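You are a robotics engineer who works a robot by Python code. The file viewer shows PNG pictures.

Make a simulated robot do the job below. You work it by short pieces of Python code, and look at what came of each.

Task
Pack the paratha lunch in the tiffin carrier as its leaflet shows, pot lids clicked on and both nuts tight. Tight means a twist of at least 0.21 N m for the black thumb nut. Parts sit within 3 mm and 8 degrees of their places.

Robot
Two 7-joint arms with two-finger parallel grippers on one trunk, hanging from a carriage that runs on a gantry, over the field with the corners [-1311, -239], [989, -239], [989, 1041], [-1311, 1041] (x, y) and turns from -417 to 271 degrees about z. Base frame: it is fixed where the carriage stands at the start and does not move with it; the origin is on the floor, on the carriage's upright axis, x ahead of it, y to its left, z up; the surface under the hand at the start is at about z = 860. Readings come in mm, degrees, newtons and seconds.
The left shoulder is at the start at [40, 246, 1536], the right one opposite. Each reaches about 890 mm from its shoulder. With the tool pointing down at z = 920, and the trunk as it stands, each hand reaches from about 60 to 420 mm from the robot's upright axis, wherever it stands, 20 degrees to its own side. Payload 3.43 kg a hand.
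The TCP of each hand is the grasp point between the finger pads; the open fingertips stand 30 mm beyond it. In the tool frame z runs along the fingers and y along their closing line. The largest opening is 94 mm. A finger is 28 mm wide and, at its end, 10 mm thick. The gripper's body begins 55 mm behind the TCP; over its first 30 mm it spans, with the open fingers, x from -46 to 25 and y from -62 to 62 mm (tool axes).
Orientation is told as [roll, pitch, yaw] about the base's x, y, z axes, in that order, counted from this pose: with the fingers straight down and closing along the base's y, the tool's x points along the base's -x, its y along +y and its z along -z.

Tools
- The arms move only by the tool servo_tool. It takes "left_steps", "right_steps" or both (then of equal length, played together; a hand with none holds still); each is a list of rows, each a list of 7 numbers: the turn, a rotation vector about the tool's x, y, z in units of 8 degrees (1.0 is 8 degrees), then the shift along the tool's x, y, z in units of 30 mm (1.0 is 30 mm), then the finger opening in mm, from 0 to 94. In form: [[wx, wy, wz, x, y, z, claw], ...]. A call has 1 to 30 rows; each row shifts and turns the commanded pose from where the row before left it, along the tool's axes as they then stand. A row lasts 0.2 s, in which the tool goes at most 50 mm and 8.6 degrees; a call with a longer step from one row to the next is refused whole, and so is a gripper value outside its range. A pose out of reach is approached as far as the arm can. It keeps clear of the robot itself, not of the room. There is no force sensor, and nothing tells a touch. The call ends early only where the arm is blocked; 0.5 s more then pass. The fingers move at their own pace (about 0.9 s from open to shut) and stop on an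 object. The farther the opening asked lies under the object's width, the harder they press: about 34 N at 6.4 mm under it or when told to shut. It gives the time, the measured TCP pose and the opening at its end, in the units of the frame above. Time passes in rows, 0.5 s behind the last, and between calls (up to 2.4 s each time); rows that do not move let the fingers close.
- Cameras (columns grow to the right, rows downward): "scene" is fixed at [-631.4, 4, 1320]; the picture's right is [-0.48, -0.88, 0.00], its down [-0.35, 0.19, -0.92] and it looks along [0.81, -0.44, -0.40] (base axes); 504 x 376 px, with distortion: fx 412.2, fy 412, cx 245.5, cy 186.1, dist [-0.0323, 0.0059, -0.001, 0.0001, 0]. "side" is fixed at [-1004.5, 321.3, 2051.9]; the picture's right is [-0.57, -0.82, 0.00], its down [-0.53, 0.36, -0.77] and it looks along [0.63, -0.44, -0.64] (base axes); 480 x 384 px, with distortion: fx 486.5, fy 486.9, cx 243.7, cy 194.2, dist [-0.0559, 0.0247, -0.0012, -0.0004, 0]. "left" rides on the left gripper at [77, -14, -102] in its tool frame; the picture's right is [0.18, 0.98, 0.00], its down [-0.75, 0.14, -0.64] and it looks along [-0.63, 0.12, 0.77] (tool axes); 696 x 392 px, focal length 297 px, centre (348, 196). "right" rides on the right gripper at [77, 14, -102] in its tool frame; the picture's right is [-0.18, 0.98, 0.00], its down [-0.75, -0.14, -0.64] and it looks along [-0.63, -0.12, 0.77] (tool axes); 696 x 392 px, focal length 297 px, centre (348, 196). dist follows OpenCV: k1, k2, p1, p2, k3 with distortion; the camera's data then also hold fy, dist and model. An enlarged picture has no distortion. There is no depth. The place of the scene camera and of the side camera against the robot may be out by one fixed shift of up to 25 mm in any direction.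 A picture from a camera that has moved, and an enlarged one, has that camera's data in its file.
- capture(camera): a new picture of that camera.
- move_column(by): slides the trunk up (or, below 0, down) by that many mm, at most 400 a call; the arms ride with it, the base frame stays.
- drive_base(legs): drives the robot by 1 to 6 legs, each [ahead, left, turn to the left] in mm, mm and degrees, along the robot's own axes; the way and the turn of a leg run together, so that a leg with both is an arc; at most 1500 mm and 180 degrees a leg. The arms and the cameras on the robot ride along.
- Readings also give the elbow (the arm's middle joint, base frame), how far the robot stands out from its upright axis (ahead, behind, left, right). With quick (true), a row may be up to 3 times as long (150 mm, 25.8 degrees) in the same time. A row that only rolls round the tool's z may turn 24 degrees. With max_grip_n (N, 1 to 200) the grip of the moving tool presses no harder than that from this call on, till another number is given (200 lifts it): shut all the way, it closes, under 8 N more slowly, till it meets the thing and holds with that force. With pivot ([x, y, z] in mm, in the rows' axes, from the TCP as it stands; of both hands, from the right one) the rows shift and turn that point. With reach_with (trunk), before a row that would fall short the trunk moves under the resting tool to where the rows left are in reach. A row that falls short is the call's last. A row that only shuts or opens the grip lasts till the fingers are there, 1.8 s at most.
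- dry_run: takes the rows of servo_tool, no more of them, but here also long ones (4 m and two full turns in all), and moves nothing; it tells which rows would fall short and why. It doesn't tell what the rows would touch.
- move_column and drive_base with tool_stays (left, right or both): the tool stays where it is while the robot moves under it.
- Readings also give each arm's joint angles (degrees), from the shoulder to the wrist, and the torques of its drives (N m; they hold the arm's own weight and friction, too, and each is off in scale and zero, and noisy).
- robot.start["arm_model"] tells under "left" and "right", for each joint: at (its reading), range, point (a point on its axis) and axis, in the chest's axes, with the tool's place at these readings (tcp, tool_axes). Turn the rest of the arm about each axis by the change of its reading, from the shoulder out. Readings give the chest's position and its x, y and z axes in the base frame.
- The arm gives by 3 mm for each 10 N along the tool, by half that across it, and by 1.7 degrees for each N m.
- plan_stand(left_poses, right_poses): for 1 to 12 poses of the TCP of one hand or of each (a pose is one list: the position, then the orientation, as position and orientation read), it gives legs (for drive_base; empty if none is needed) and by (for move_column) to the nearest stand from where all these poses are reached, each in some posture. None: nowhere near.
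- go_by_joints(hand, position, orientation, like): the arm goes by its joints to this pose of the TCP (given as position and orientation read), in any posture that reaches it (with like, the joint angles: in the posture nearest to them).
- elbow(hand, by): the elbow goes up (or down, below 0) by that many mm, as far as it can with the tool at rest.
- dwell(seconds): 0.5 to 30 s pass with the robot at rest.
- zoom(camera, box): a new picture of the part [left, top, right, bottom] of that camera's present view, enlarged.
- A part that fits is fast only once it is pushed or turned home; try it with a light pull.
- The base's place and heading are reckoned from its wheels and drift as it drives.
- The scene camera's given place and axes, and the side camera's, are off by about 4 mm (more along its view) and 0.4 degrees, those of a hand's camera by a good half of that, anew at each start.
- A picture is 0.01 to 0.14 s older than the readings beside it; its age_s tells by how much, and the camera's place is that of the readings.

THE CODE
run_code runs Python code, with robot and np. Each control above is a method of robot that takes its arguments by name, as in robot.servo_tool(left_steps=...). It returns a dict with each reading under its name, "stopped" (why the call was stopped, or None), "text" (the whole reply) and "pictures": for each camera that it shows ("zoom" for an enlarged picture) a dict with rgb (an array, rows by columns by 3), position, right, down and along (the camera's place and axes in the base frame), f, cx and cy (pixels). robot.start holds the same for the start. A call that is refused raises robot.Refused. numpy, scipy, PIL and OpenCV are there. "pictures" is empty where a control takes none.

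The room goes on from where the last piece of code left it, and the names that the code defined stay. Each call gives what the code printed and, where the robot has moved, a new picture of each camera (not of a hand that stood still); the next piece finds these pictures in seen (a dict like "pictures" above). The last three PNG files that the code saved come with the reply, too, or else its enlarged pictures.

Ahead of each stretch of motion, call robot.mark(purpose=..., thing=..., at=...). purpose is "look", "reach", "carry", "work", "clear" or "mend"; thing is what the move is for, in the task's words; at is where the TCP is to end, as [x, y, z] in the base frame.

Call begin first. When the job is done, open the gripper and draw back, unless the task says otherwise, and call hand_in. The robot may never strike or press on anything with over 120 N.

Request:
begin()

```text
The code runs in /workdir/runs/start0.
time_s: 0.0
left_position: [456.3, -80.1, 1142.4]
left_orientation: [0.0, 0.0, 0.0]
left_width: 93.7
left_joint angles: [25.3, -12.6, -45.3, 81.2, 28.8, -110.0, 18.5]
left_joint torques: [16.09, -9.3, 1.49, 8.76, -0.1, -0.09, -0.17]
left_elbow: [197.6, 150.5, 1248.8]
right_position: [322.6, -450.2, 1208.9]
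right_orientation: [0.0, 0.0, 0.1]
right_width: 94.0
right_joint angles: [-23.4, 98.3, 5.7, 122.7, -70.8, -3.0, 124.3]
right_joint torques: [8.86, 14.21, 9.38, -0.2, -0.05, 0.08, 0.05]
right_elbow: [91.5, -580.7, 1571.1]
trunk travel left (down, up): [-689.0, 92.0]
robot x, y, heading: [-1.3, -2.4, 0.0]
stands out: [505.0, 94.0, 315.0, 656.0]
chest position: [0.3, 0.9, 1536.8]
chest axes: [[1.0, 0.0, 0.0], [0.0, 1.0, 0.0], [0.0, 0.0, 1.0]]
at 0 s; pictures: scene, right, left, side
```

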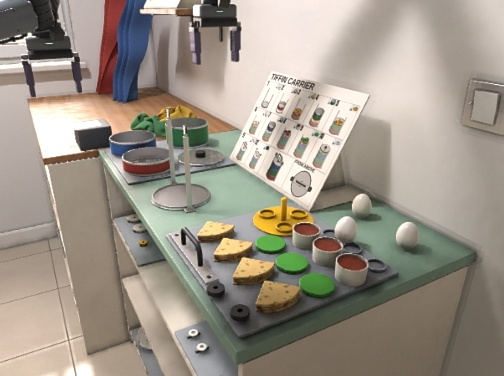

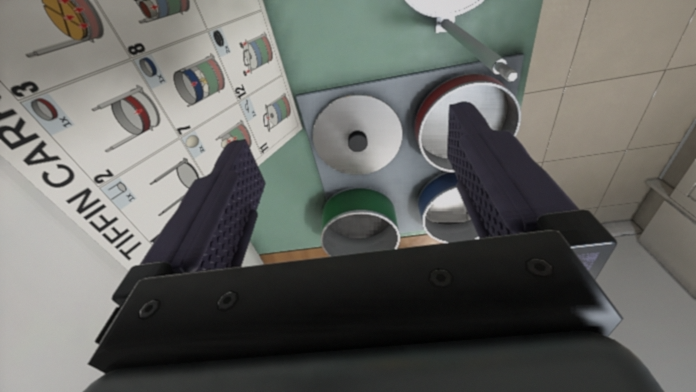

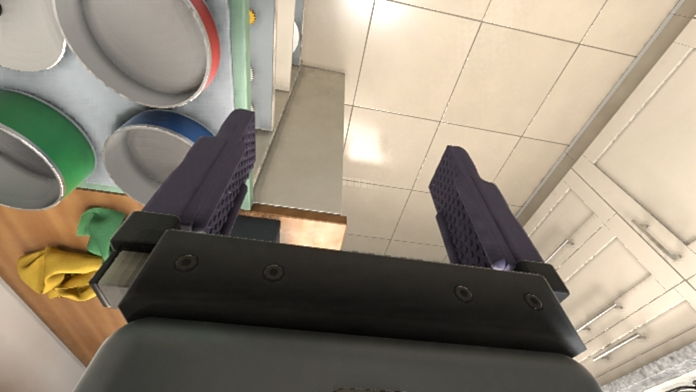

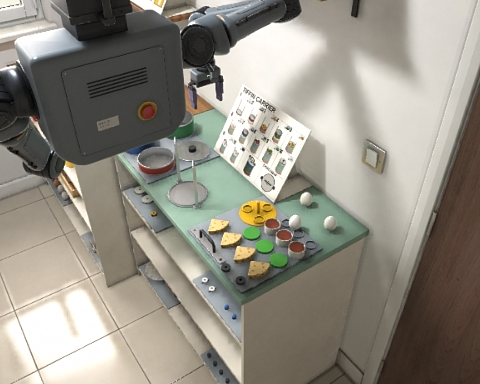

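```python
import json
print(robot.start.keys())
print(robot.start['text'])
print(json.dumps(robot.start['arm_model'],default=str)[:3000])
for k,v in robot.start['pictures'].items():
    print(k,{a:(b if a!='rgb' else b.shape) for a,b in v.items()})
r=robot.zoom(camera='scene',box=[225,60,375,215])
print({a:(b if a!='rgb' else b.shape) for a,b in r['pictures']['zoom'].items()})
```

```text
dict_keys(['stopped', 'text', 'time_s', 'left_position', 'left_orientation', 'left_width', 'left_joint angles', 'left_joint torques', 'left_elbow', 'right_position', 'right_orientation', 'right_width', 'right_joint angles', 'right_joint torques', 'right_elbow', 'trunk travel left (down, up)', 'robot x, y, heading', 'stands out', 'chest position', 'chest axes', 'pictures', 'arm_model'])
time_s: 0.0
left_position: [456.3, -80.1, 1142.4]
left_orientation: [0.0, 0.0, 0.0]
left_width: 93.7
left_joint angles: [25.3, -12.6, -45.3, 81.2, 28.8, -110.0, 18.5]
left_joint torques: [16.09, -9.3, 1.49, 8.76, -0.1, -0.09, -0.17]
left_elbow: [197.6, 150.5, 1248.8]
right_position: [322.6, -450.2, 1208.9]
right_orientation: [0.0, 0.0, 0.1]
right_width: 94.0
right_joint angles: [-23.4, 98.3, 5.7, 122.7, -70.8, -3.0, 124.3]
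right_joint torques: [8.86, 14.21, 9.38, -0.2, -0.05, 0.08, 0.05]
right_elbow: [91.5, -580.7, 1571.1]
trunk travel left (down, up): [-689.0, 92.0]
robot x, y, heading: [-1.3, -2.4, 0.0]
stands out: [505.0, 94.0, 315.0, 656.0]
chest position: [0.3, 0.9, 1536.8]
chest axes: [[1.0, 0.0, 0.0], [0.0, 1.0, 0.0], [0.0, 0.0, 1.0]]
{"left": {"at": [25.28, -12.57, -45.27, 81.18, 28.82, -110.02, 18.51], "range": [[-66.0, 170.0], [-23.0, 147.0], [-147.0, 147.0], [2.0, 144.0], [-84.0, 84.0], [-115.0, 115.0], [-172.0, 172.0]], "point": [[40.0, 173.2, 0.0], [40.0, 246.2, 0.0], [82.4, 224.1, -89.7], [199.1, 150.8, -285.2], [386.8, -56.0, -229.7], [456.5, -79.3, -202.9], [456.5, -79.3, -257.9]], "axis": [[0.0, -1.0, 0.0], [0.9042, 0.0, 0.4271], [-0.4169, 0.2176, 0.8825], [-0.7078, -0.6869, -0.1649], [-0.3245, 0.1088, 0.9396], [-0.3176, -0.9482, 0.0001], [0.0001, 0.0001, 1.0]], "slides": [false, false, false, false, false, false, false], "tcp": [456.4, -79.4, -392.9], "tool_axes": [[-1.0, 0.0001, 0.0001], [0.0001, 1.0, -0.0001], [-0.0001, -0.0001, -1.0]]}, "right": {"at": [-23.41, 98.33, 5.67, 122.65, -70.77, -3.04, 124.29], "range": [[-66.0, 170.0], [-23.0, 147.0], [-147.0, 147.0], [2.0, 144.0], [-84.0, 84.0], [-115.0, 115.0], [-172.0, 172.0]], "point": [[40.0, -173.2, 0.0], [40.0, -246.2, 0.0], [45.9, -346.7, 13.5], [89.3, -581.0, 35.5], [324.9, -452.3, -59.3], [322.6, -448.8, -137.3], [322.6, -448.9, -192.3]], "axis": [[0.0, -1.0, 0.0], [-0.9177, 0.0, 0.3974], [0.0576, -0.9894, 0.133], [0.3005, 0.1442, 0.9428], [0.5621, -0.8254, -0.0529], [0.8265, 0.5629, -0.0001], [-0.0001, -0.0001, -1.0]], "slides": [false, false, false, false, false, false, false], "tcp": [322.6, -448.9, -327.3], "tool_axes": [[-1.0, 0.0006, 0.0001], [0.0006, 1.0, -0.0001], [-0.0001, -0.0001, -1.0]]}}
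scene {'position': array([-631.4,    4. , 1320. ]), 'right': array([-0.4756, -0.8797,  0.    ]), 'down': array([-0.3532,  0.191 , -0.9158]), 'along': array([ 0.8056, -0.4356, -0.4015]), 'f': 412.2, 'cx': 245.5, 'cy': 186.1, 'fy': 412.0, 'dist': array([-0.0323,  0.0059, -0.001 ,  0.0001,  0.    ]), 'model': 'radial', 'age_s': 0.035, 'rgb': (376, 504, 3)}
right {'position': array([ 246. , -435.2, 1309.3]), 'right': array([ 1.861e-01,  9.825e-01, -2.000e-04]), 'down': array([ 0.7537, -0.1426,  0.6416]), 'along': array([ 0.6304, -0.1196, -0.767 ]), 'f': 296.7, 'cx': 348.0, 'cy': 196.0, 'age_s': 0.023, 'rgb': (392, 696, 3)}
left {'position': array([ 378.8,  -92.4, 1245.6]), 'right': array([-0.1834,  0.983 ,  0.0014]), 'down': array([0.7544, 0.1399, 0.6414]), 'along': array([ 0.6303,  0.1187, -0.7672]), 'f': 296.7, 'cx': 348.0, 'cy': 196.0, 'age_s': 0.029, 'rgb': (392, 696, 3)}
side {'position': array([-1004.5,   321.3,  2051.9]), 'right': array([-0.5697, -0.8219,  0.    ]), 'down': array([-0.526 ,  0.3646, -0.7683]), 'along': array([ 0.6315, -0.4377, -0.6401]), 'f': 486.5, 'cx': 243.7, 'cy': 194.2, 'fy': 486.9, 'dist': array([-0.0559,  0.0247, -0.0012, -0.0004,  0.    ]), 'model': 'radial', 'age_s': 0.013, 'rgb': (384, 480, 3)}
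{'position': array([-631.4,    4. , 1320. ]), 'right': array([-0.4756, -0.8797,  0.    ]), 'down': array([-0.3532,  0.191 , -0.9158]), 'along': array([ 0.8056, -0.4356, -0.4015]), 'f': 996.0, 'cx': 119.4, 'cy': 306.1, 'age_s': 0.035, 'rgb': (376, 504, 3)}
at 0 s; pictures: 002_zoom.png
```

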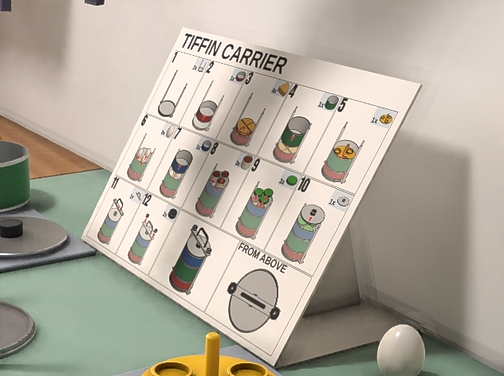

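```python
from PIL import Image
def Z(cam,box,name=None,scale=2):
    r=robot.zoom(camera=cam,box=box)
    p=r['pictures']['zoom']
    if name:
        im=Image.fromarray(p['rgb']); im=im.resize((im.width*scale,im.height*scale),Image.LANCZOS); im.save(name)
    return p
z1=Z('scene',[250,75,320,135],'a.png')
z2=Z('scene',[300,85,370,145],'b.png')
z3=Z('scene',[235,110,305,170],'c.png')
```

```text
at 0 s; pictures: a.png, b.png, c.png
```

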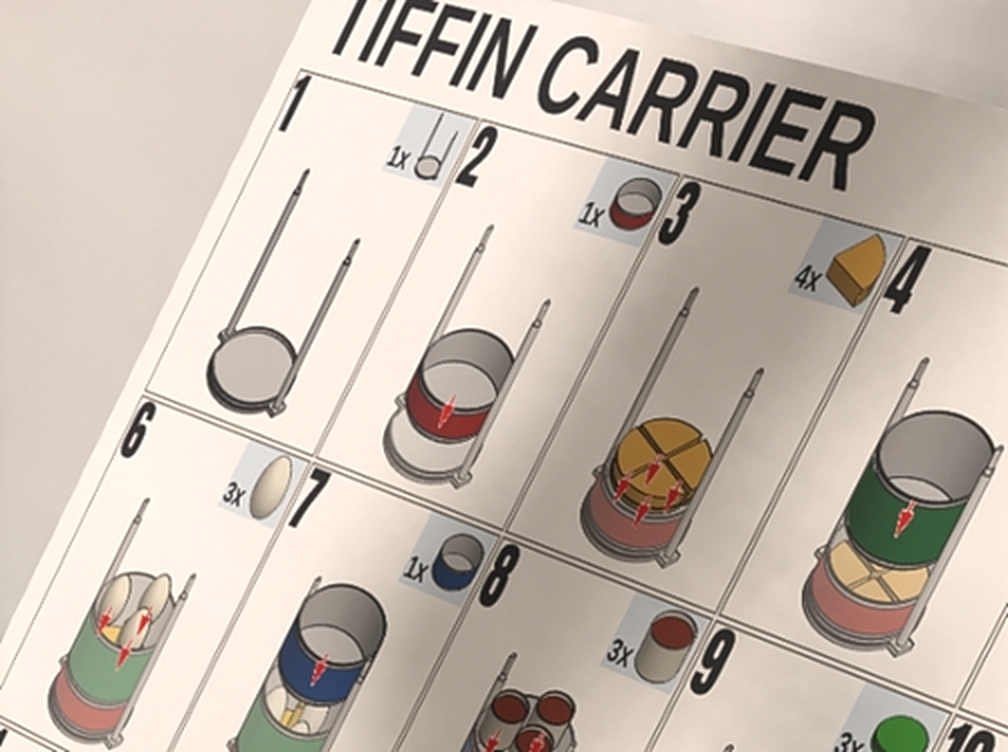

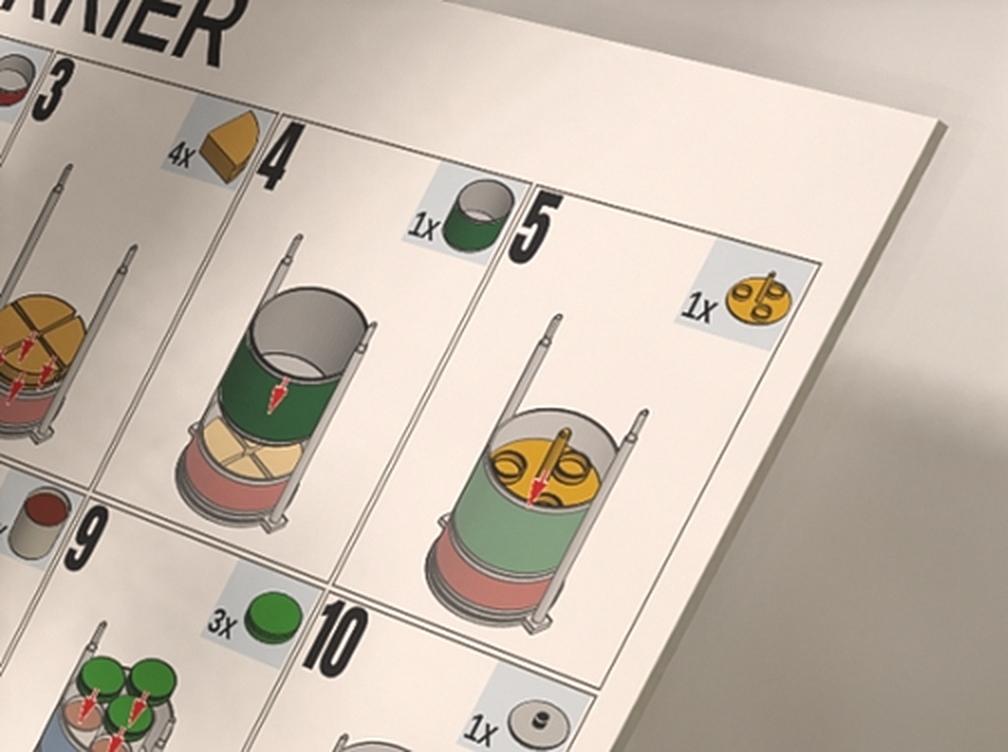

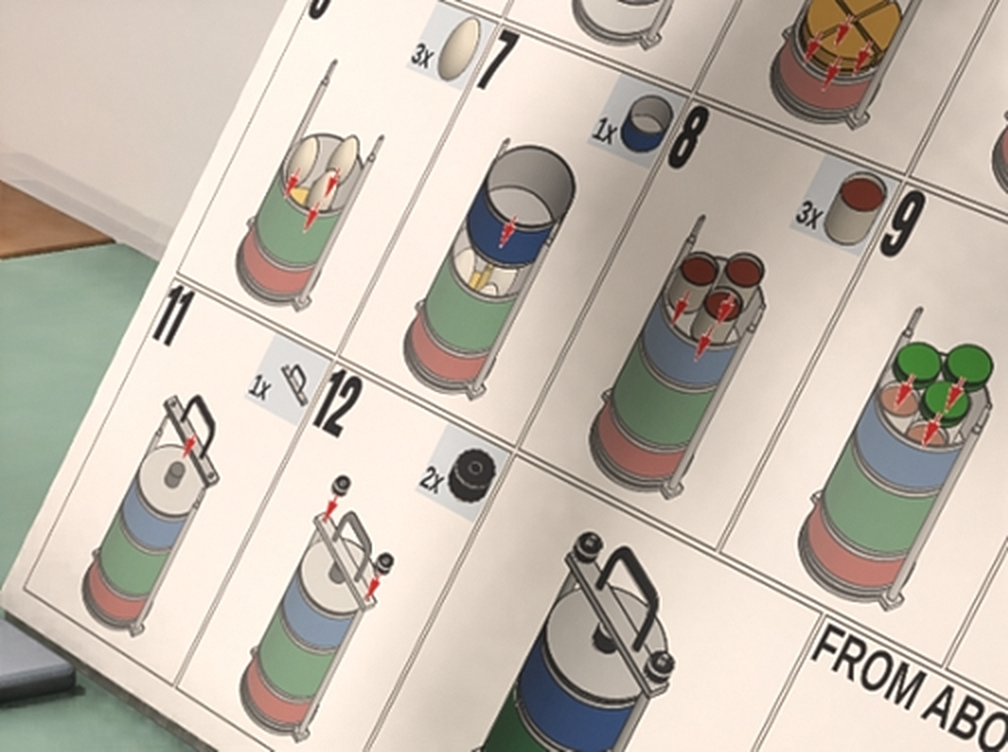

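```python
z4=Z('scene',[265,130,350,210],'a.png')
z5=Z('scene',[160,185,420,345],'b.png')
z6=Z('scene',[90,95,240,220],'c.png')
```

```text
at 0 s; pictures: a.png, b.png, c.png
```

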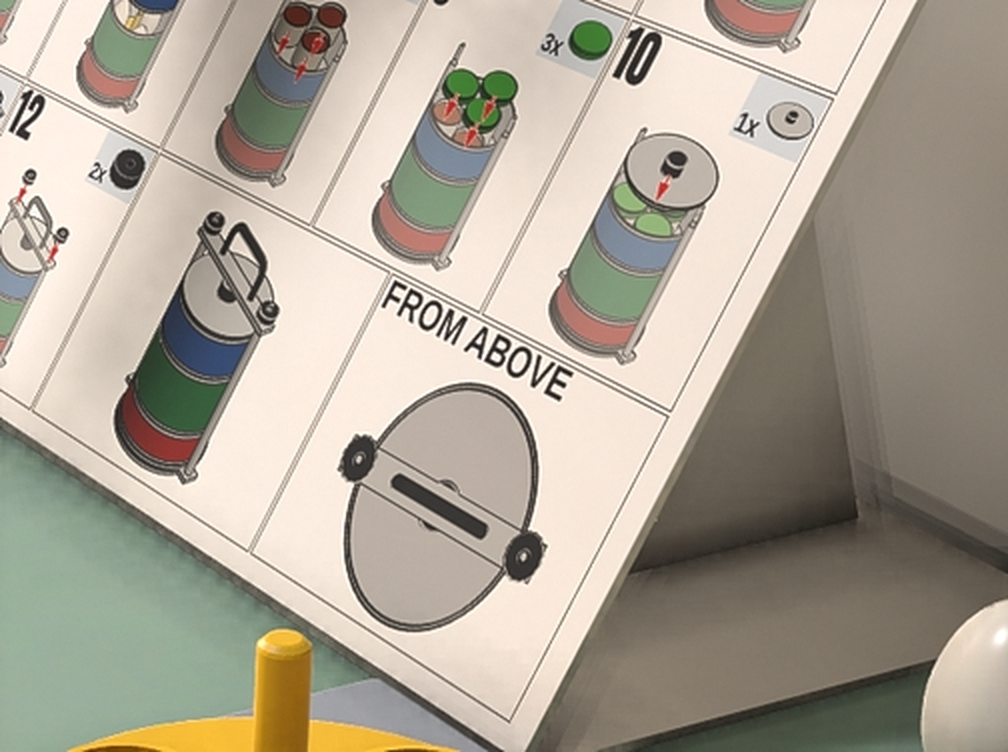

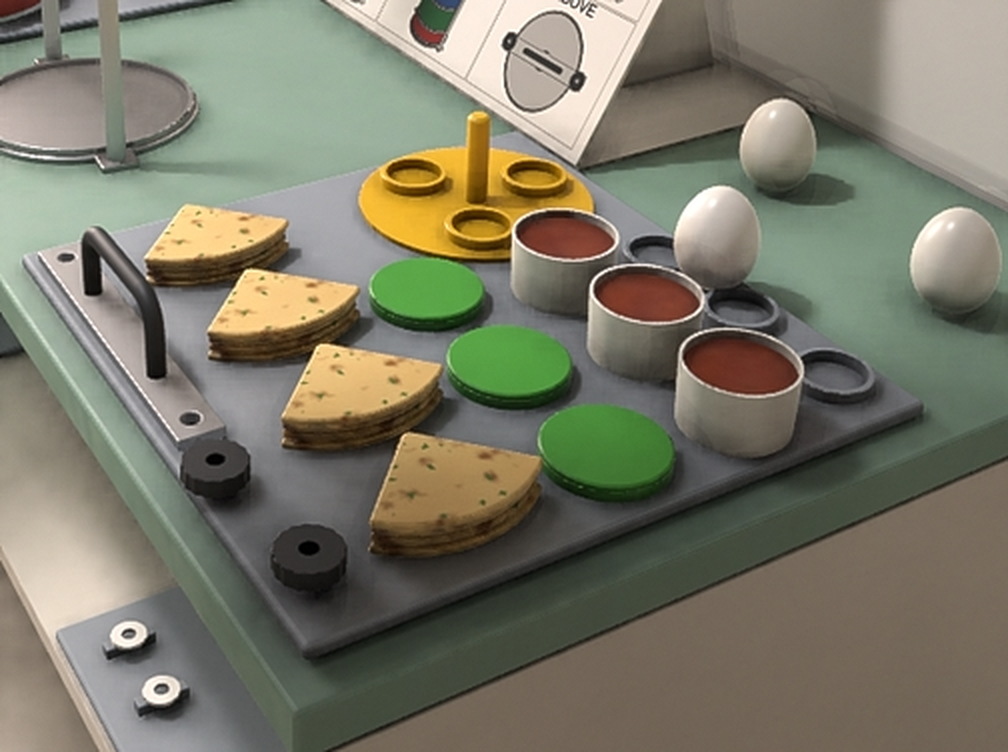

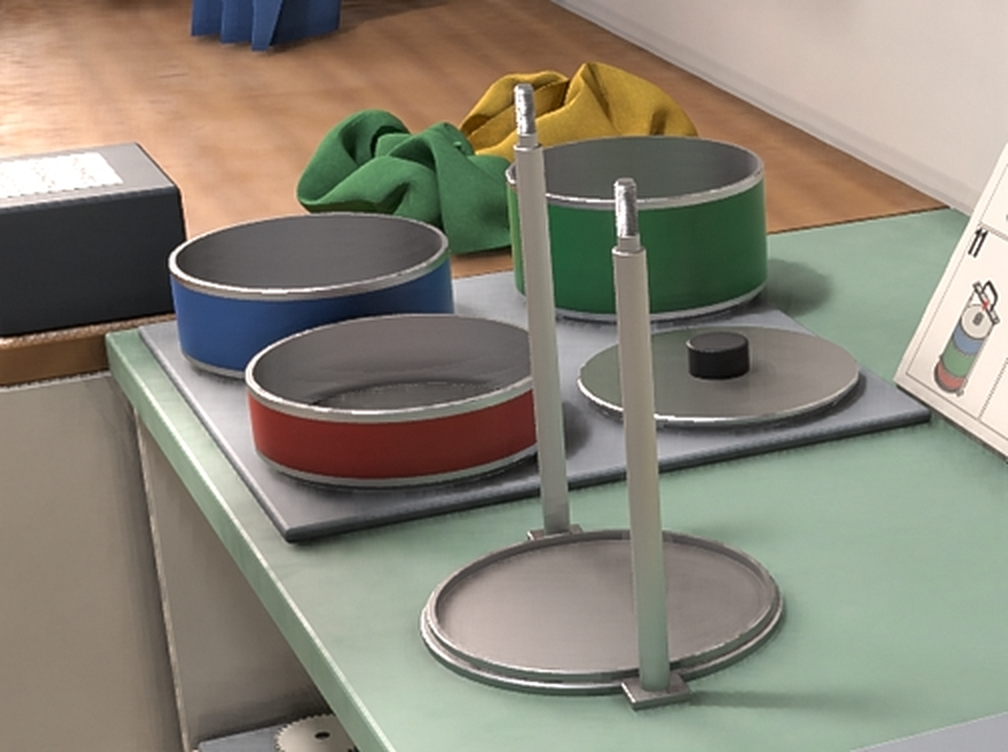

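```python
s1=Z('side',[185,185,345,305],'a.png')
s2=Z('side',[115,105,245,220],'b.png')
s3=Z('side',[205,80,335,205],'c.png')
```

```text
at 0 s; pictures: a.png, b.png, c.png
```

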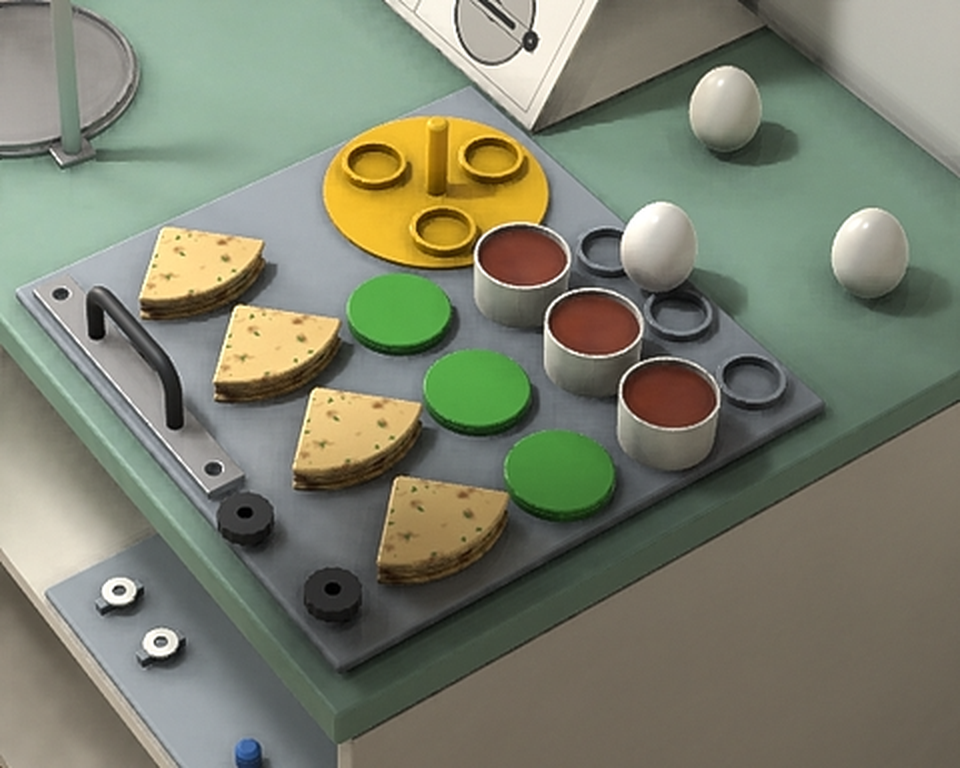

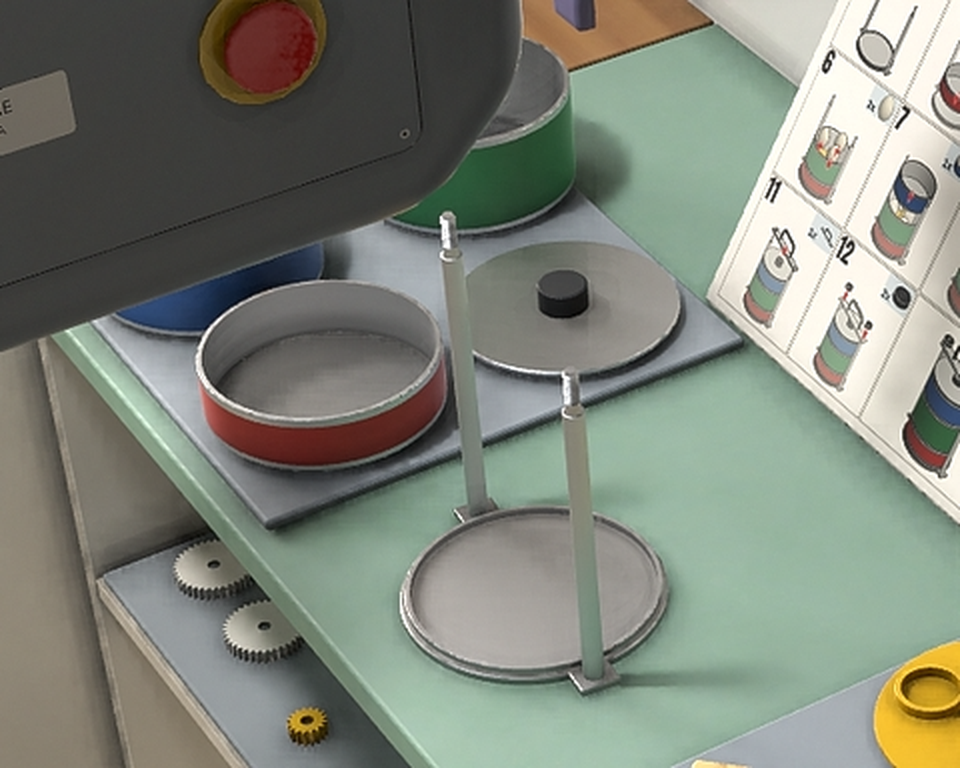

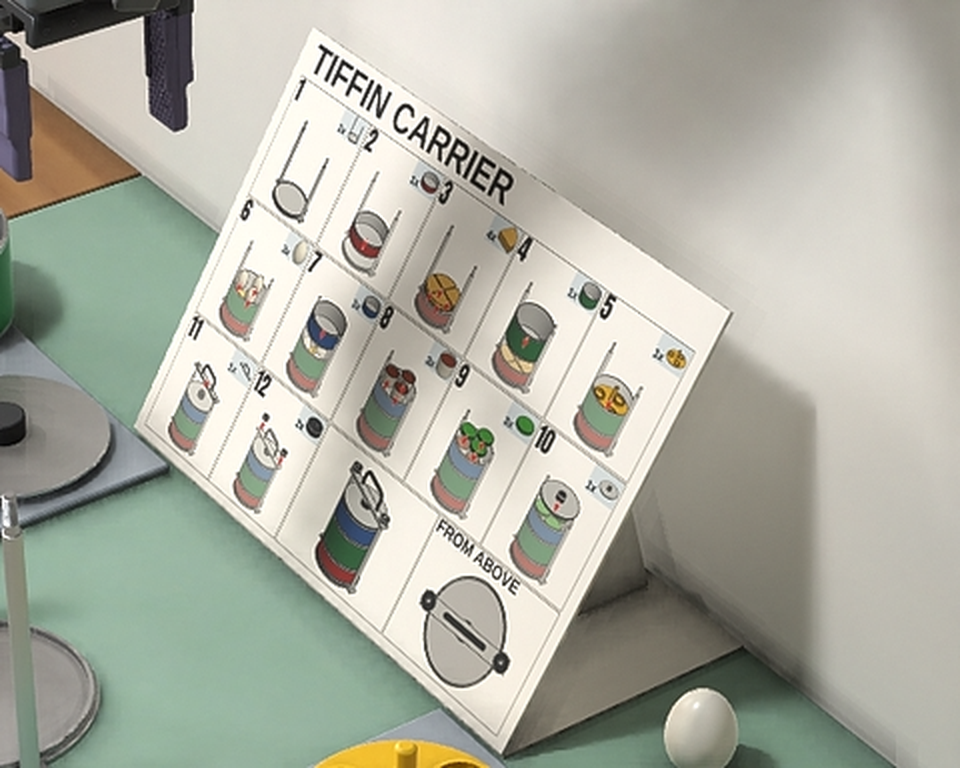

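```python
import cv2
from scipy.spatial.transform import Rotation as Rot
from scipy.optimize import least_squares
def ray(p,u,v,s=1):
    if s!=1: u=(u+0.5)/s-0.5; v=(v+0.5)/s-0.5
    fy=p.get('fy',p['f'])
    if 'dist' in p:
        K=np.array([[p['f'],0,p['cx']],[0,fy,p['cy']],[0,0,1.]])
        x,y=cv2.undistortPoints(np.array([[[u,v]]],float),K,np.array(p['dist'],float))[0,0]
    else:
        x=(u-p['cx'])/p['f']; y=(v-p['cy'])/fy
    d=np.array(p['along'])+x*np.array(p['right'])+y*np.array(p['down'])
    return np.array(p['position'],float),d/np.linalg.norm(d)
def proj(p,P,s=1):
    P=np.atleast_2d(np.array(P,float))-np.array(p['position'])
    z=P@np.array(p['along']); x=P@np.array(p['right'])/z; y=P@np.array(p['down'])/z
    fy=p.get('fy',p['f'])
    if 'dist' in p:
        k1,k2,p1,p2,k3=p['dist']; r2=x*x+y*y; k=1+k1*r2+k2*r2*r2+k3*r2**3
        x,y=x*k+2*p1*x*y+p2*(r2+2*x*x), y*k+p1*(r2+2*y*y)+2*p2*x*y
    uv=np.stack([p['f']*x+p['cx'],fy*y+p['cy']],1)
    return (uv+0.5)*s-0.5
def onz(p,u,v,z,s=1):
    o,d=ray(p,u,v,s); return o+d*(z-o[2])/d[2]
def tri(*rays):
    A=np.zeros((3,3));b=np.zeros(3)
    for o,d in rays:
        M=np.eye(3)-np.outer(d,d);A+=M;b+=M@o
    P=np.linalg.solve(A,b)
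    return P,[round(float(np.linalg.norm(np.cross(P-o,d))),1) for o,d in rays]
np.set_printoptions(precision=1,suppress=True)
pts={'rodN top':((625,181),(571,371)),'rodF top':((524,87),(447,214)),'knob top':((717,342),(562,282)),'tray c1':((290,533),(270,524)),'tray c2':((929,412),(743,340))}
for k,(a,b) in pts.items():
    print(k,tri(ray(z6,*a,2),ray(s2,*b,2)))
pts={'rack post':((478,115),(437,122)),'nut1':((214,459),(245,513)),'nut2':((309,548),(332,589)),'hole1':((66,257),(61,294)),'hole2':((190,418),(213,468)),
'lid1':((427,289),(399,310)),'lid2':((509,361),(477,387)),'lid3':((607,446),(559,470)),'pot1':((565,235),(522,255)),'pot2':((646,292),(593,321)),'pot3':((741,360),(668,392)),
'egg1':((778,146),(725,109)),'egg2':((716,238),(659,246)),'egg3':((956,261),(870,253)),'par1':((187,205),(162,228)),'par2':((244,269),(236,306)),'par3':((316,345),(313,388)),'par4':((402,434),(396,477)),
'trayc':((305,652),(340,667)),'trayd':((922,405),(823,402)),'traya':((24,257),(17,291)),'table':((295,712),(337,713))}
for k,(a,b) in pts.items():
    print(k,tri(ray(z5,*a,2),ray(s1,*b,2)))
R0=Z('right',[270,0,560,270],'a.png')
L0=Z('left',[0,0,290,220],'b.png')
```

```text
rodN top (array([ 192.5, -296.8, 1085.6]), [4.0, 4.0])
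rodF top (array([ 358.8, -315.3, 1084. ]), [4.4, 4.4])
knob top (array([ 498.5, -453.1,  907.5]), [5.4, 5.4])
tray c1 (array([ 407.3, -206.5,  885.5]), [4.0, 4.0])
tray c2 (array([ 412.2, -531.3,  882.8]), [5.0, 5.0])
rack post (array([  31.2, -452.3,  942.2]), [4.0, 4.0])
nut1 (array([-135.4, -211. ,  908.3]), [2.1, 2.1])
nut2 (array([-203.9, -219.4,  909.3]), [1.7, 1.7])
hole1 (array([  72.9, -220.5,  895.3]), [2.8, 2.8])
hole2 (array([ -90.6, -219.5,  897.3]), [2.2, 2.2])
lid1 (array([ -44.7, -372.6,  893.7]), [3.2, 3.2])
lid2 (array([-117.4, -373.7,  892.5]), [3.3, 3.3])
lid3 (array([-190.9, -374.6,  891.4]), [2.8, 2.8])
pot1 (array([ -65.9, -442.6,  916.2]), [3.6, 3.6])
pot2 (array([-131.3, -442.3,  917.3]), [3.5, 3.5])
pot3 (array([-196.7, -442.9,  916.8]), [3.1, 3.1])
egg1 (array([ -17.6, -635.5,  899.5]), [4.4, 4.4])
egg2 (array([ -98.1, -516.5,  909.7]), [4.3, 4.3])
egg3 (array([-162.1, -623.1,  898. ]), [4.3, 4.3])
par1 (array([  79.8, -293.2,  903.7]), [2.4, 2.4])
par2 (array([  -2.5, -289.9,  907.7]), [3.6, 3.6])
par3 (array([ -78.3, -290.8,  906. ]), [3.4, 3.4])
par4 (array([-158.1, -289.9,  907.5]), [3.2, 3.2])
trayc (array([-239.6, -199.3,  897.3]), [2.2, 2.2])
trayd (array([-220.7, -538.8,  874. ]), [3.5, 3.5])
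traya (array([  96.5, -204.6,  887.6]), [2.7, 2.7])
table (array([-260.5, -183.8,  894.7]), [1.6, 1.6])
at 0 s; pictures: a.png, b.png
```

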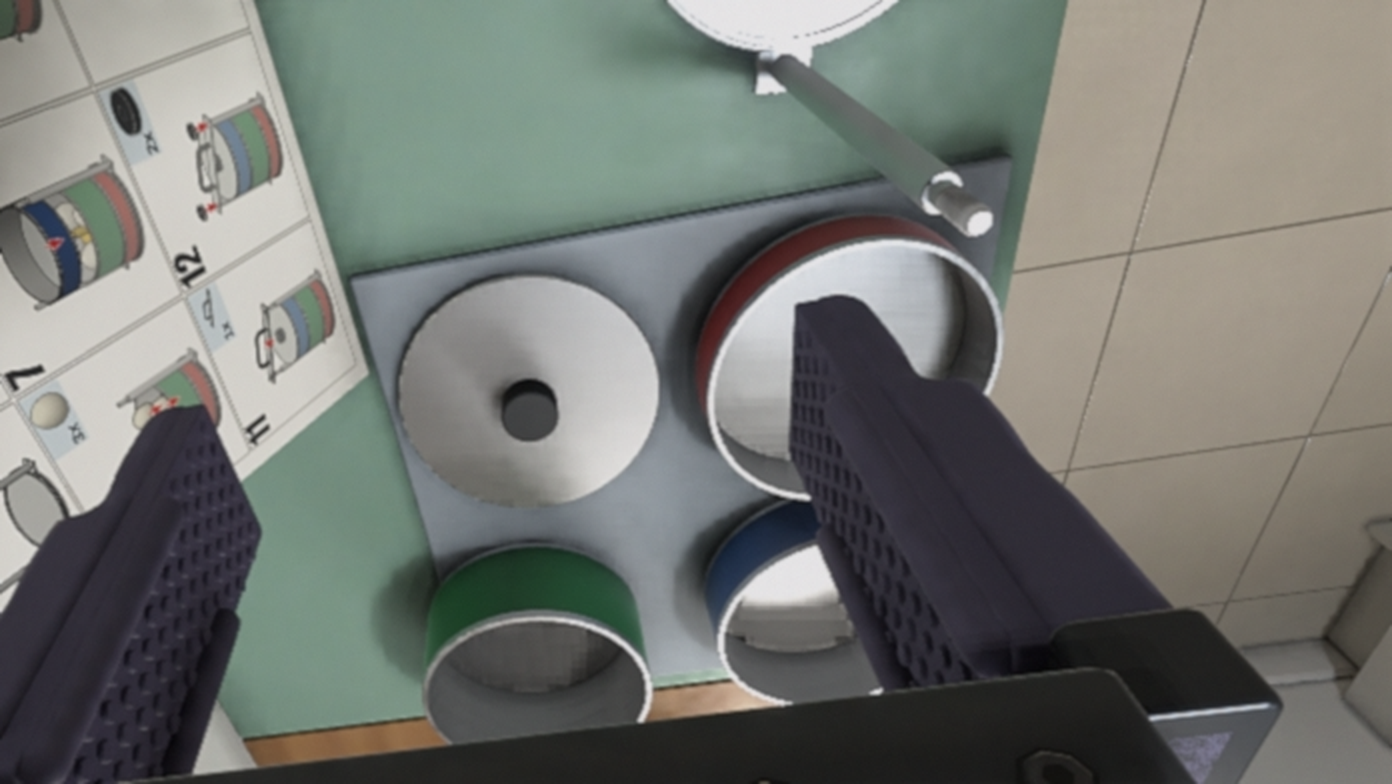

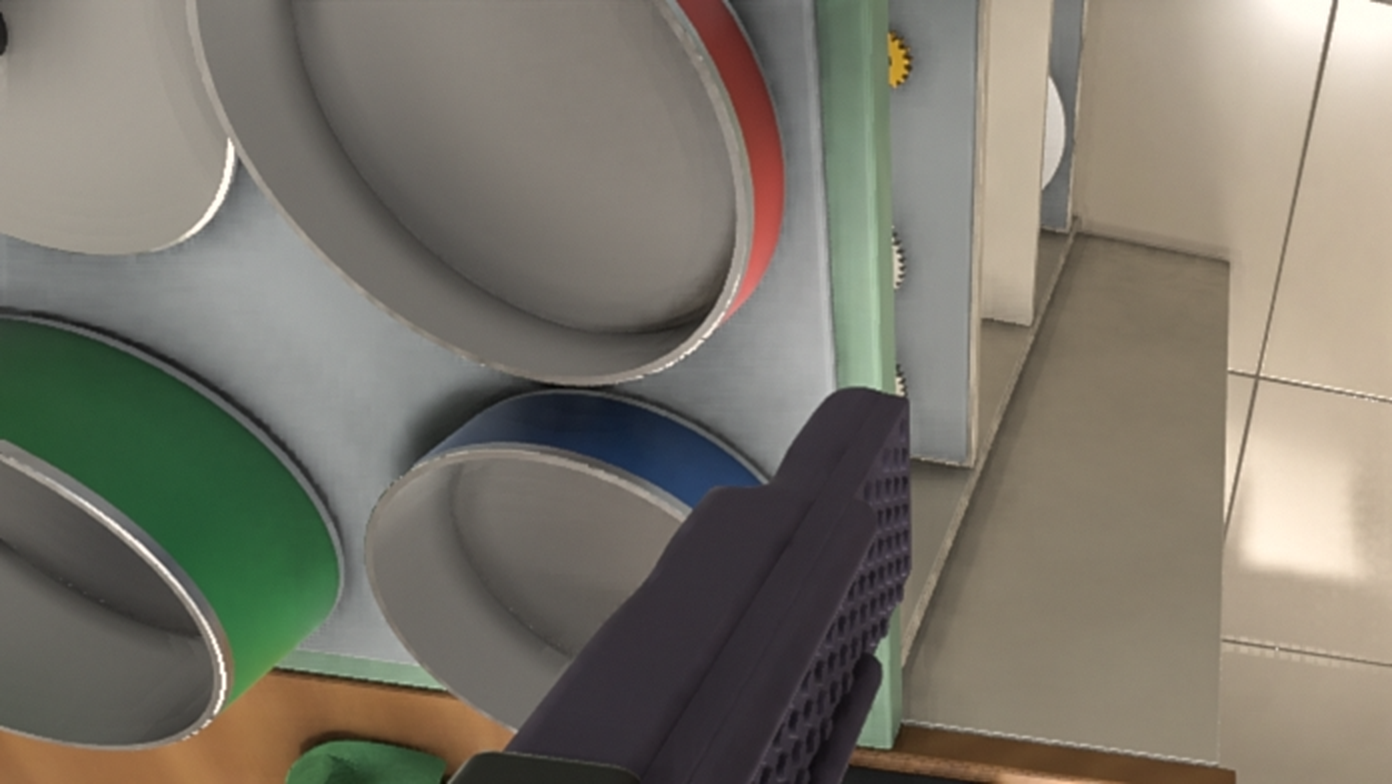

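```python
import time, pickle
SZ={'scene':(504,376),'side':(480,384),'left':(696,392),'right':(696,392)}
def mosaic(cam,box,k=6):
    W,H=SZ[cam]; tw,th=W/k,H/k
    l,t,r,b=box
    nx=max(1,int(np.ceil((r-l-tw)/(tw*0.88)))+1); ny=max(1,int(np.ceil((b-t-th)/(th*0.88)))+1)
    xs=np.linspace(l,max(l,r-tw),nx); ys=np.linspace(t,max(t,b-th),ny)
    tiles=[]
    for y in ys:
        for x in xs:
            x0=min(x,W-tw); y0=min(y,H-th)
            tiles.append(robot.zoom(camera=cam,box=[float(x0),float(y0),float(x0+tw),float(y0+th)])['pictures']['zoom'])
    f=tiles[0]['f']
    xmin=min(-p['cx']/p['f'] for p in tiles); xmax=max((W-1-p['cx'])/p['f'] for p in tiles)
    ymin=min(-p['cy']/p['f'] for p in tiles); ymax=max((H-1-p['cy'])/p['f'] for p in tiles)
    cx=-xmin*f; cy=-ymin*f; w=int((xmax-xmin)*f)+1; h=int((ymax-ymin)*f)+1
    acc=np.zeros((h,w,3),np.float32); wt=np.zeros((h,w),np.float32)
    yy,xx=np.mgrid[0:H,0:W]; w0=(np.minimum(np.minimum(xx,W-1-xx),np.minimum(yy,H-1-yy))+0.01).astype(np.float32)
    for p in tiles:
        s=f/p['f']; M=np.array([[s,0,cx-s*p['cx']],[0,s,cy-s*p['cy']]])
        ww=cv2.warpAffine(w0,M,(w,h))
        acc+=cv2.warpAffine(p['rgb'].astype(np.float32),M,(w,h),flags=cv2.INTER_CUBIC,borderMode=cv2.BORDER_REPLICATE)*ww[...,None]; wt+=ww
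    out={a:tiles[0][a] for a in ('position','right','down','along')}
    out.update(f=f,cx=cx,cy=cy,rgb=np.clip(acc/np.maximum(wt,1e-6)[...,None],0,255).astype(np.uint8),cam=cam)
    return out
t0=time.time()
MS=mosaic('scene',[10,0,490,376]); print(time.time()-t0,MS['rgb'].shape)
MD=mosaic('side',[105,55,380,315]); print(time.time()-t0,MD['rgb'].shape)
def save(img,name,s=1):
    if s!=1: img=cv2.resize(img,None,fx=s,fy=s,interpolation=cv2.INTER_CUBIC if s>1 else cv2.INTER_AREA)
    Image.fromarray(img).save(name)
save(MS['rgb'],'a.png',0.5); save(MD['rgb'],'b.png',0.75)
print(MS['f'],MS['cx'],MS['cy'],MD['f'],MD['cx'],MD['cy'])
```

```text
56.603196144104004 (2224, 2843, 3)
71.76237773895264 (1550, 1642, 3)
2397.6 1394.7165610175896 1098.841574066338 2880.2 827.7 829.1
at 0 s; pictures: a.png, b.png
```

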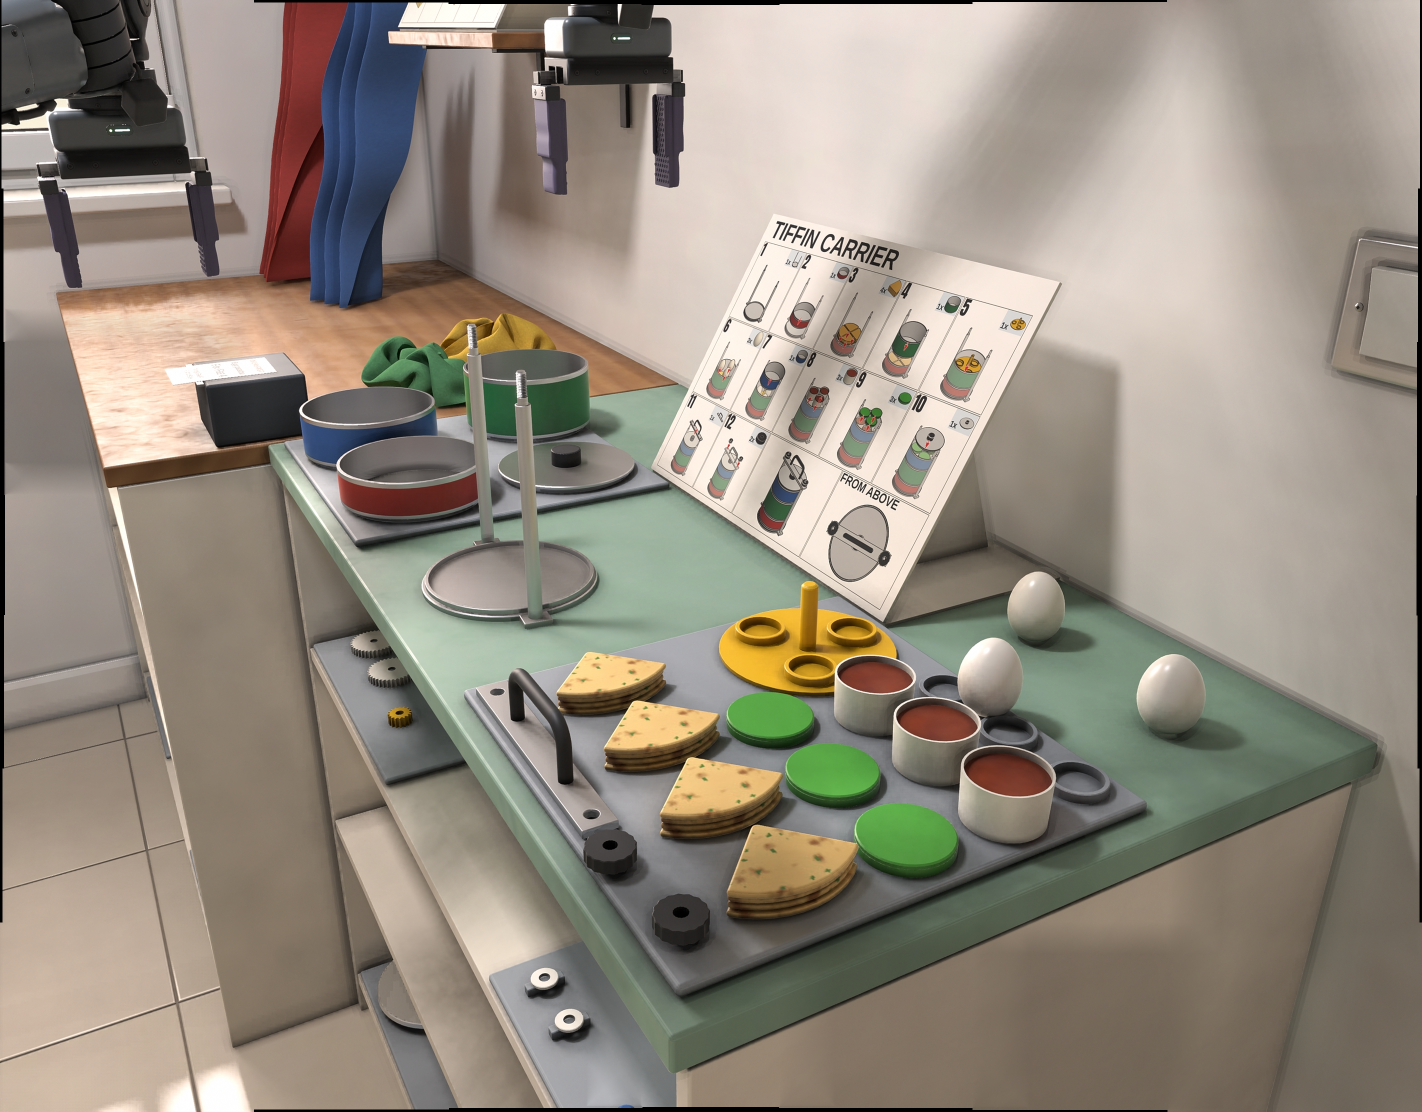

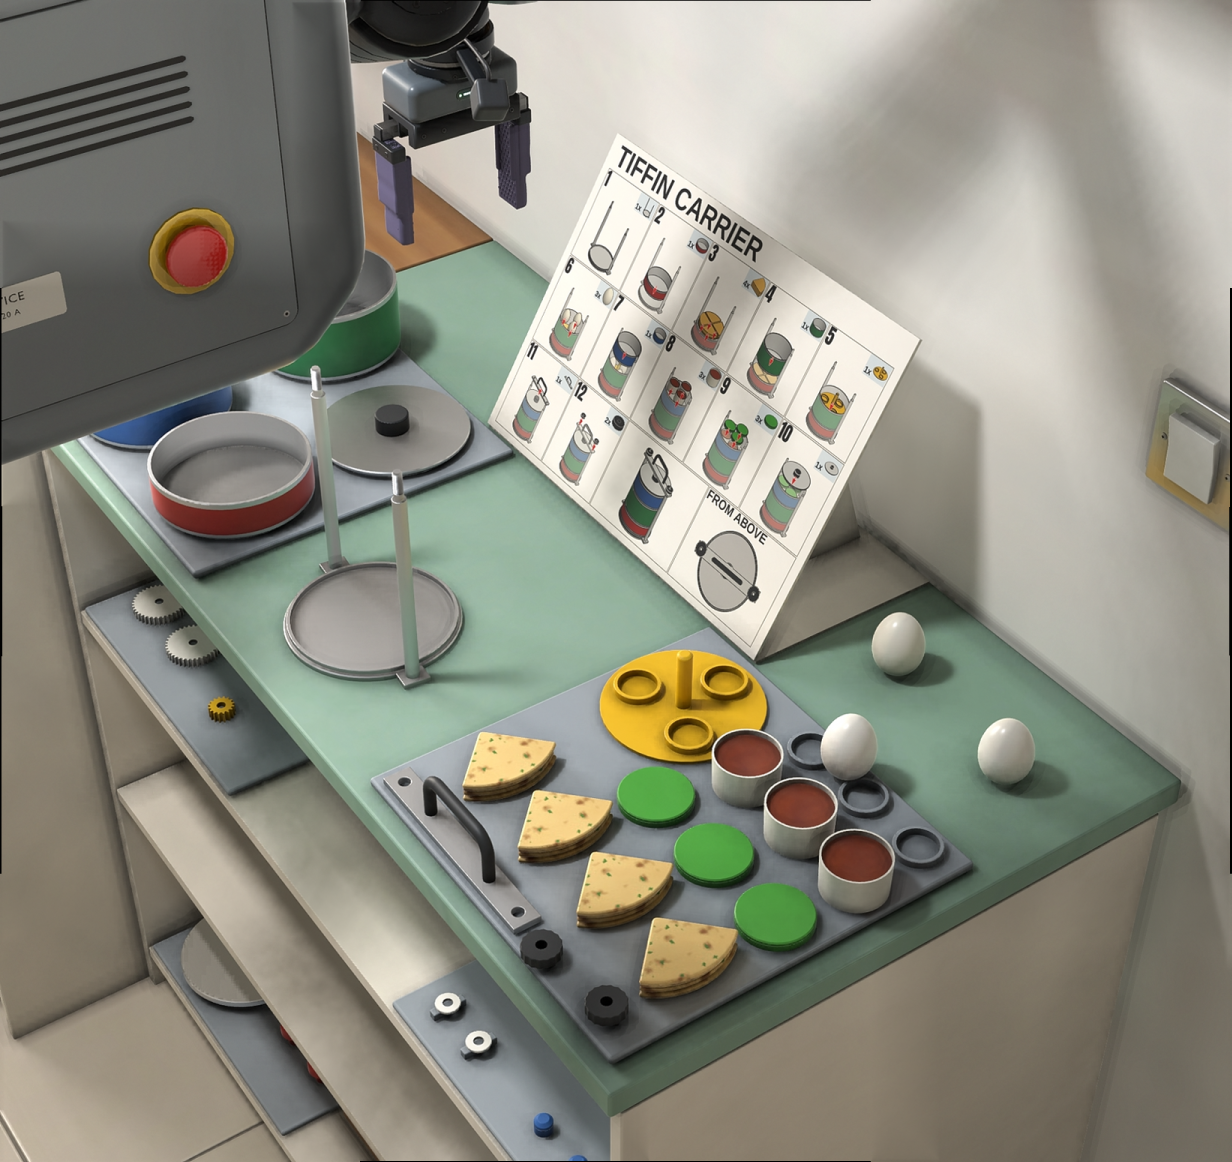

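```python
pickle.dump((MS,MD),open('mos0.pkl','wb'))
def sheet(items,name,half=20,k=5,cols=6):
    cells=[]
    for lab,p,u,v in items:
        n=2*half*k
        M=np.array([[k,0,n/2-k*u],[0,k,n/2-k*v]],float)
        c=cv2.warpAffine(p['rgb'],M,(n,n),flags=cv2.INTER_CUBIC)
        for a in range(-half,half+1,5):
            x=int(n/2+a*k); cv2.line(c,(x,n-1),(x,n-(10 if a%10==0 else 5)),(0,255,255),1); cv2.line(c,(0,x),(10 if a%10==0 else 5,x),(0,255,255),1)
        m=n//2
        for d in((1,0),(-1,0),(0,1),(0,-1)): cv2.line(c,(m+4*d[0],m+4*d[1]),(m+14*d[0],m+14*d[1]),(255,0,255),1)
        cv2.putText(c,lab,(12,14),cv2.FONT_HERSHEY_SIMPLEX,0.45,(255,0,0),1,cv2.LINE_AA)
        c[-1]=0;c[:,-1]=0
        cells.append(c)
    while len(cells)%cols: cells.append(np.zeros_like(cells[0]))
    Image.fromarray(np.vstack([np.hstack(cells[i:i+cols]) for i in range(0,len(cells),cols)])).save(name)
def crop(p,box,name,k=3,grid=20):
    l,t,r,b=box
    M=np.array([[k,0,-k*l],[0,k,-k*t]],float)
    c=cv2.warpAffine(p['rgb'],M,(int((r-l)*k),int((b-t)*k)),flags=cv2.INTER_CUBIC)
    if name: Image.fromarray(c).save(name)
    return c
P0={'rodN':((521,372),(397.5,473)),'rodF':((471.5,326),(315.5,368)),'knob':((566,451),(392,413)),'t1a':((359,543),(197,575)),'t1b':((668,484),(513,451)),
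'post':((809,585),(684,656)),'nut1':((609.5,845),(541,944)),'nut2':((680.5,912.5),(605.5,1001)),'hole1':((497,692),(404,781.5)),'hole2':((591,814),(517.5,912)),
't2a':((466,691),(372,779)),'t2b':((681,991),(612,1058)),'t2c':((1146,802),(973,865)),'tab1':((673,1037),(609,1093)),'tab2':((1378,746),(1180,781)),
'lfTL':((774,214),(618,135)),'lfTR':((1058,282),(918,340)),'lfBL':((651,467),(488,428)),'lfBR':((885,620),(755,656)),
'par1':((588,652.5),(479,732)),'par4':((752,825),(654,919)),'gear':((400,713),(221,706)),'wn1':((544,977),(447,1002)),'wn2':((569,1019),(478,1042))}
OBS={k:{'scene':[(a[0]+.5)*2-.5,(a[1]+.5)*2-.5],'side':[(b[0]+.5)/.75-.5,(b[1]+.5)/.75-.5]} for k,(a,b) in P0.items()}
sheet([(k,MS,*o['scene']) for k,o in OBS.items()],'a.png')
sheet([(k,MD,*o['side']) for k,o in OBS.items()],'b.png')
c1=crop(MS,[40,280,480,600],None,2); c2=crop(MS,[1020,100,1400,420],None,2)
Image.fromarray(np.hstack([c1,c2])).save('c.png')
```

```text
at 0 s; pictures: a.png, b.png, c.png
```

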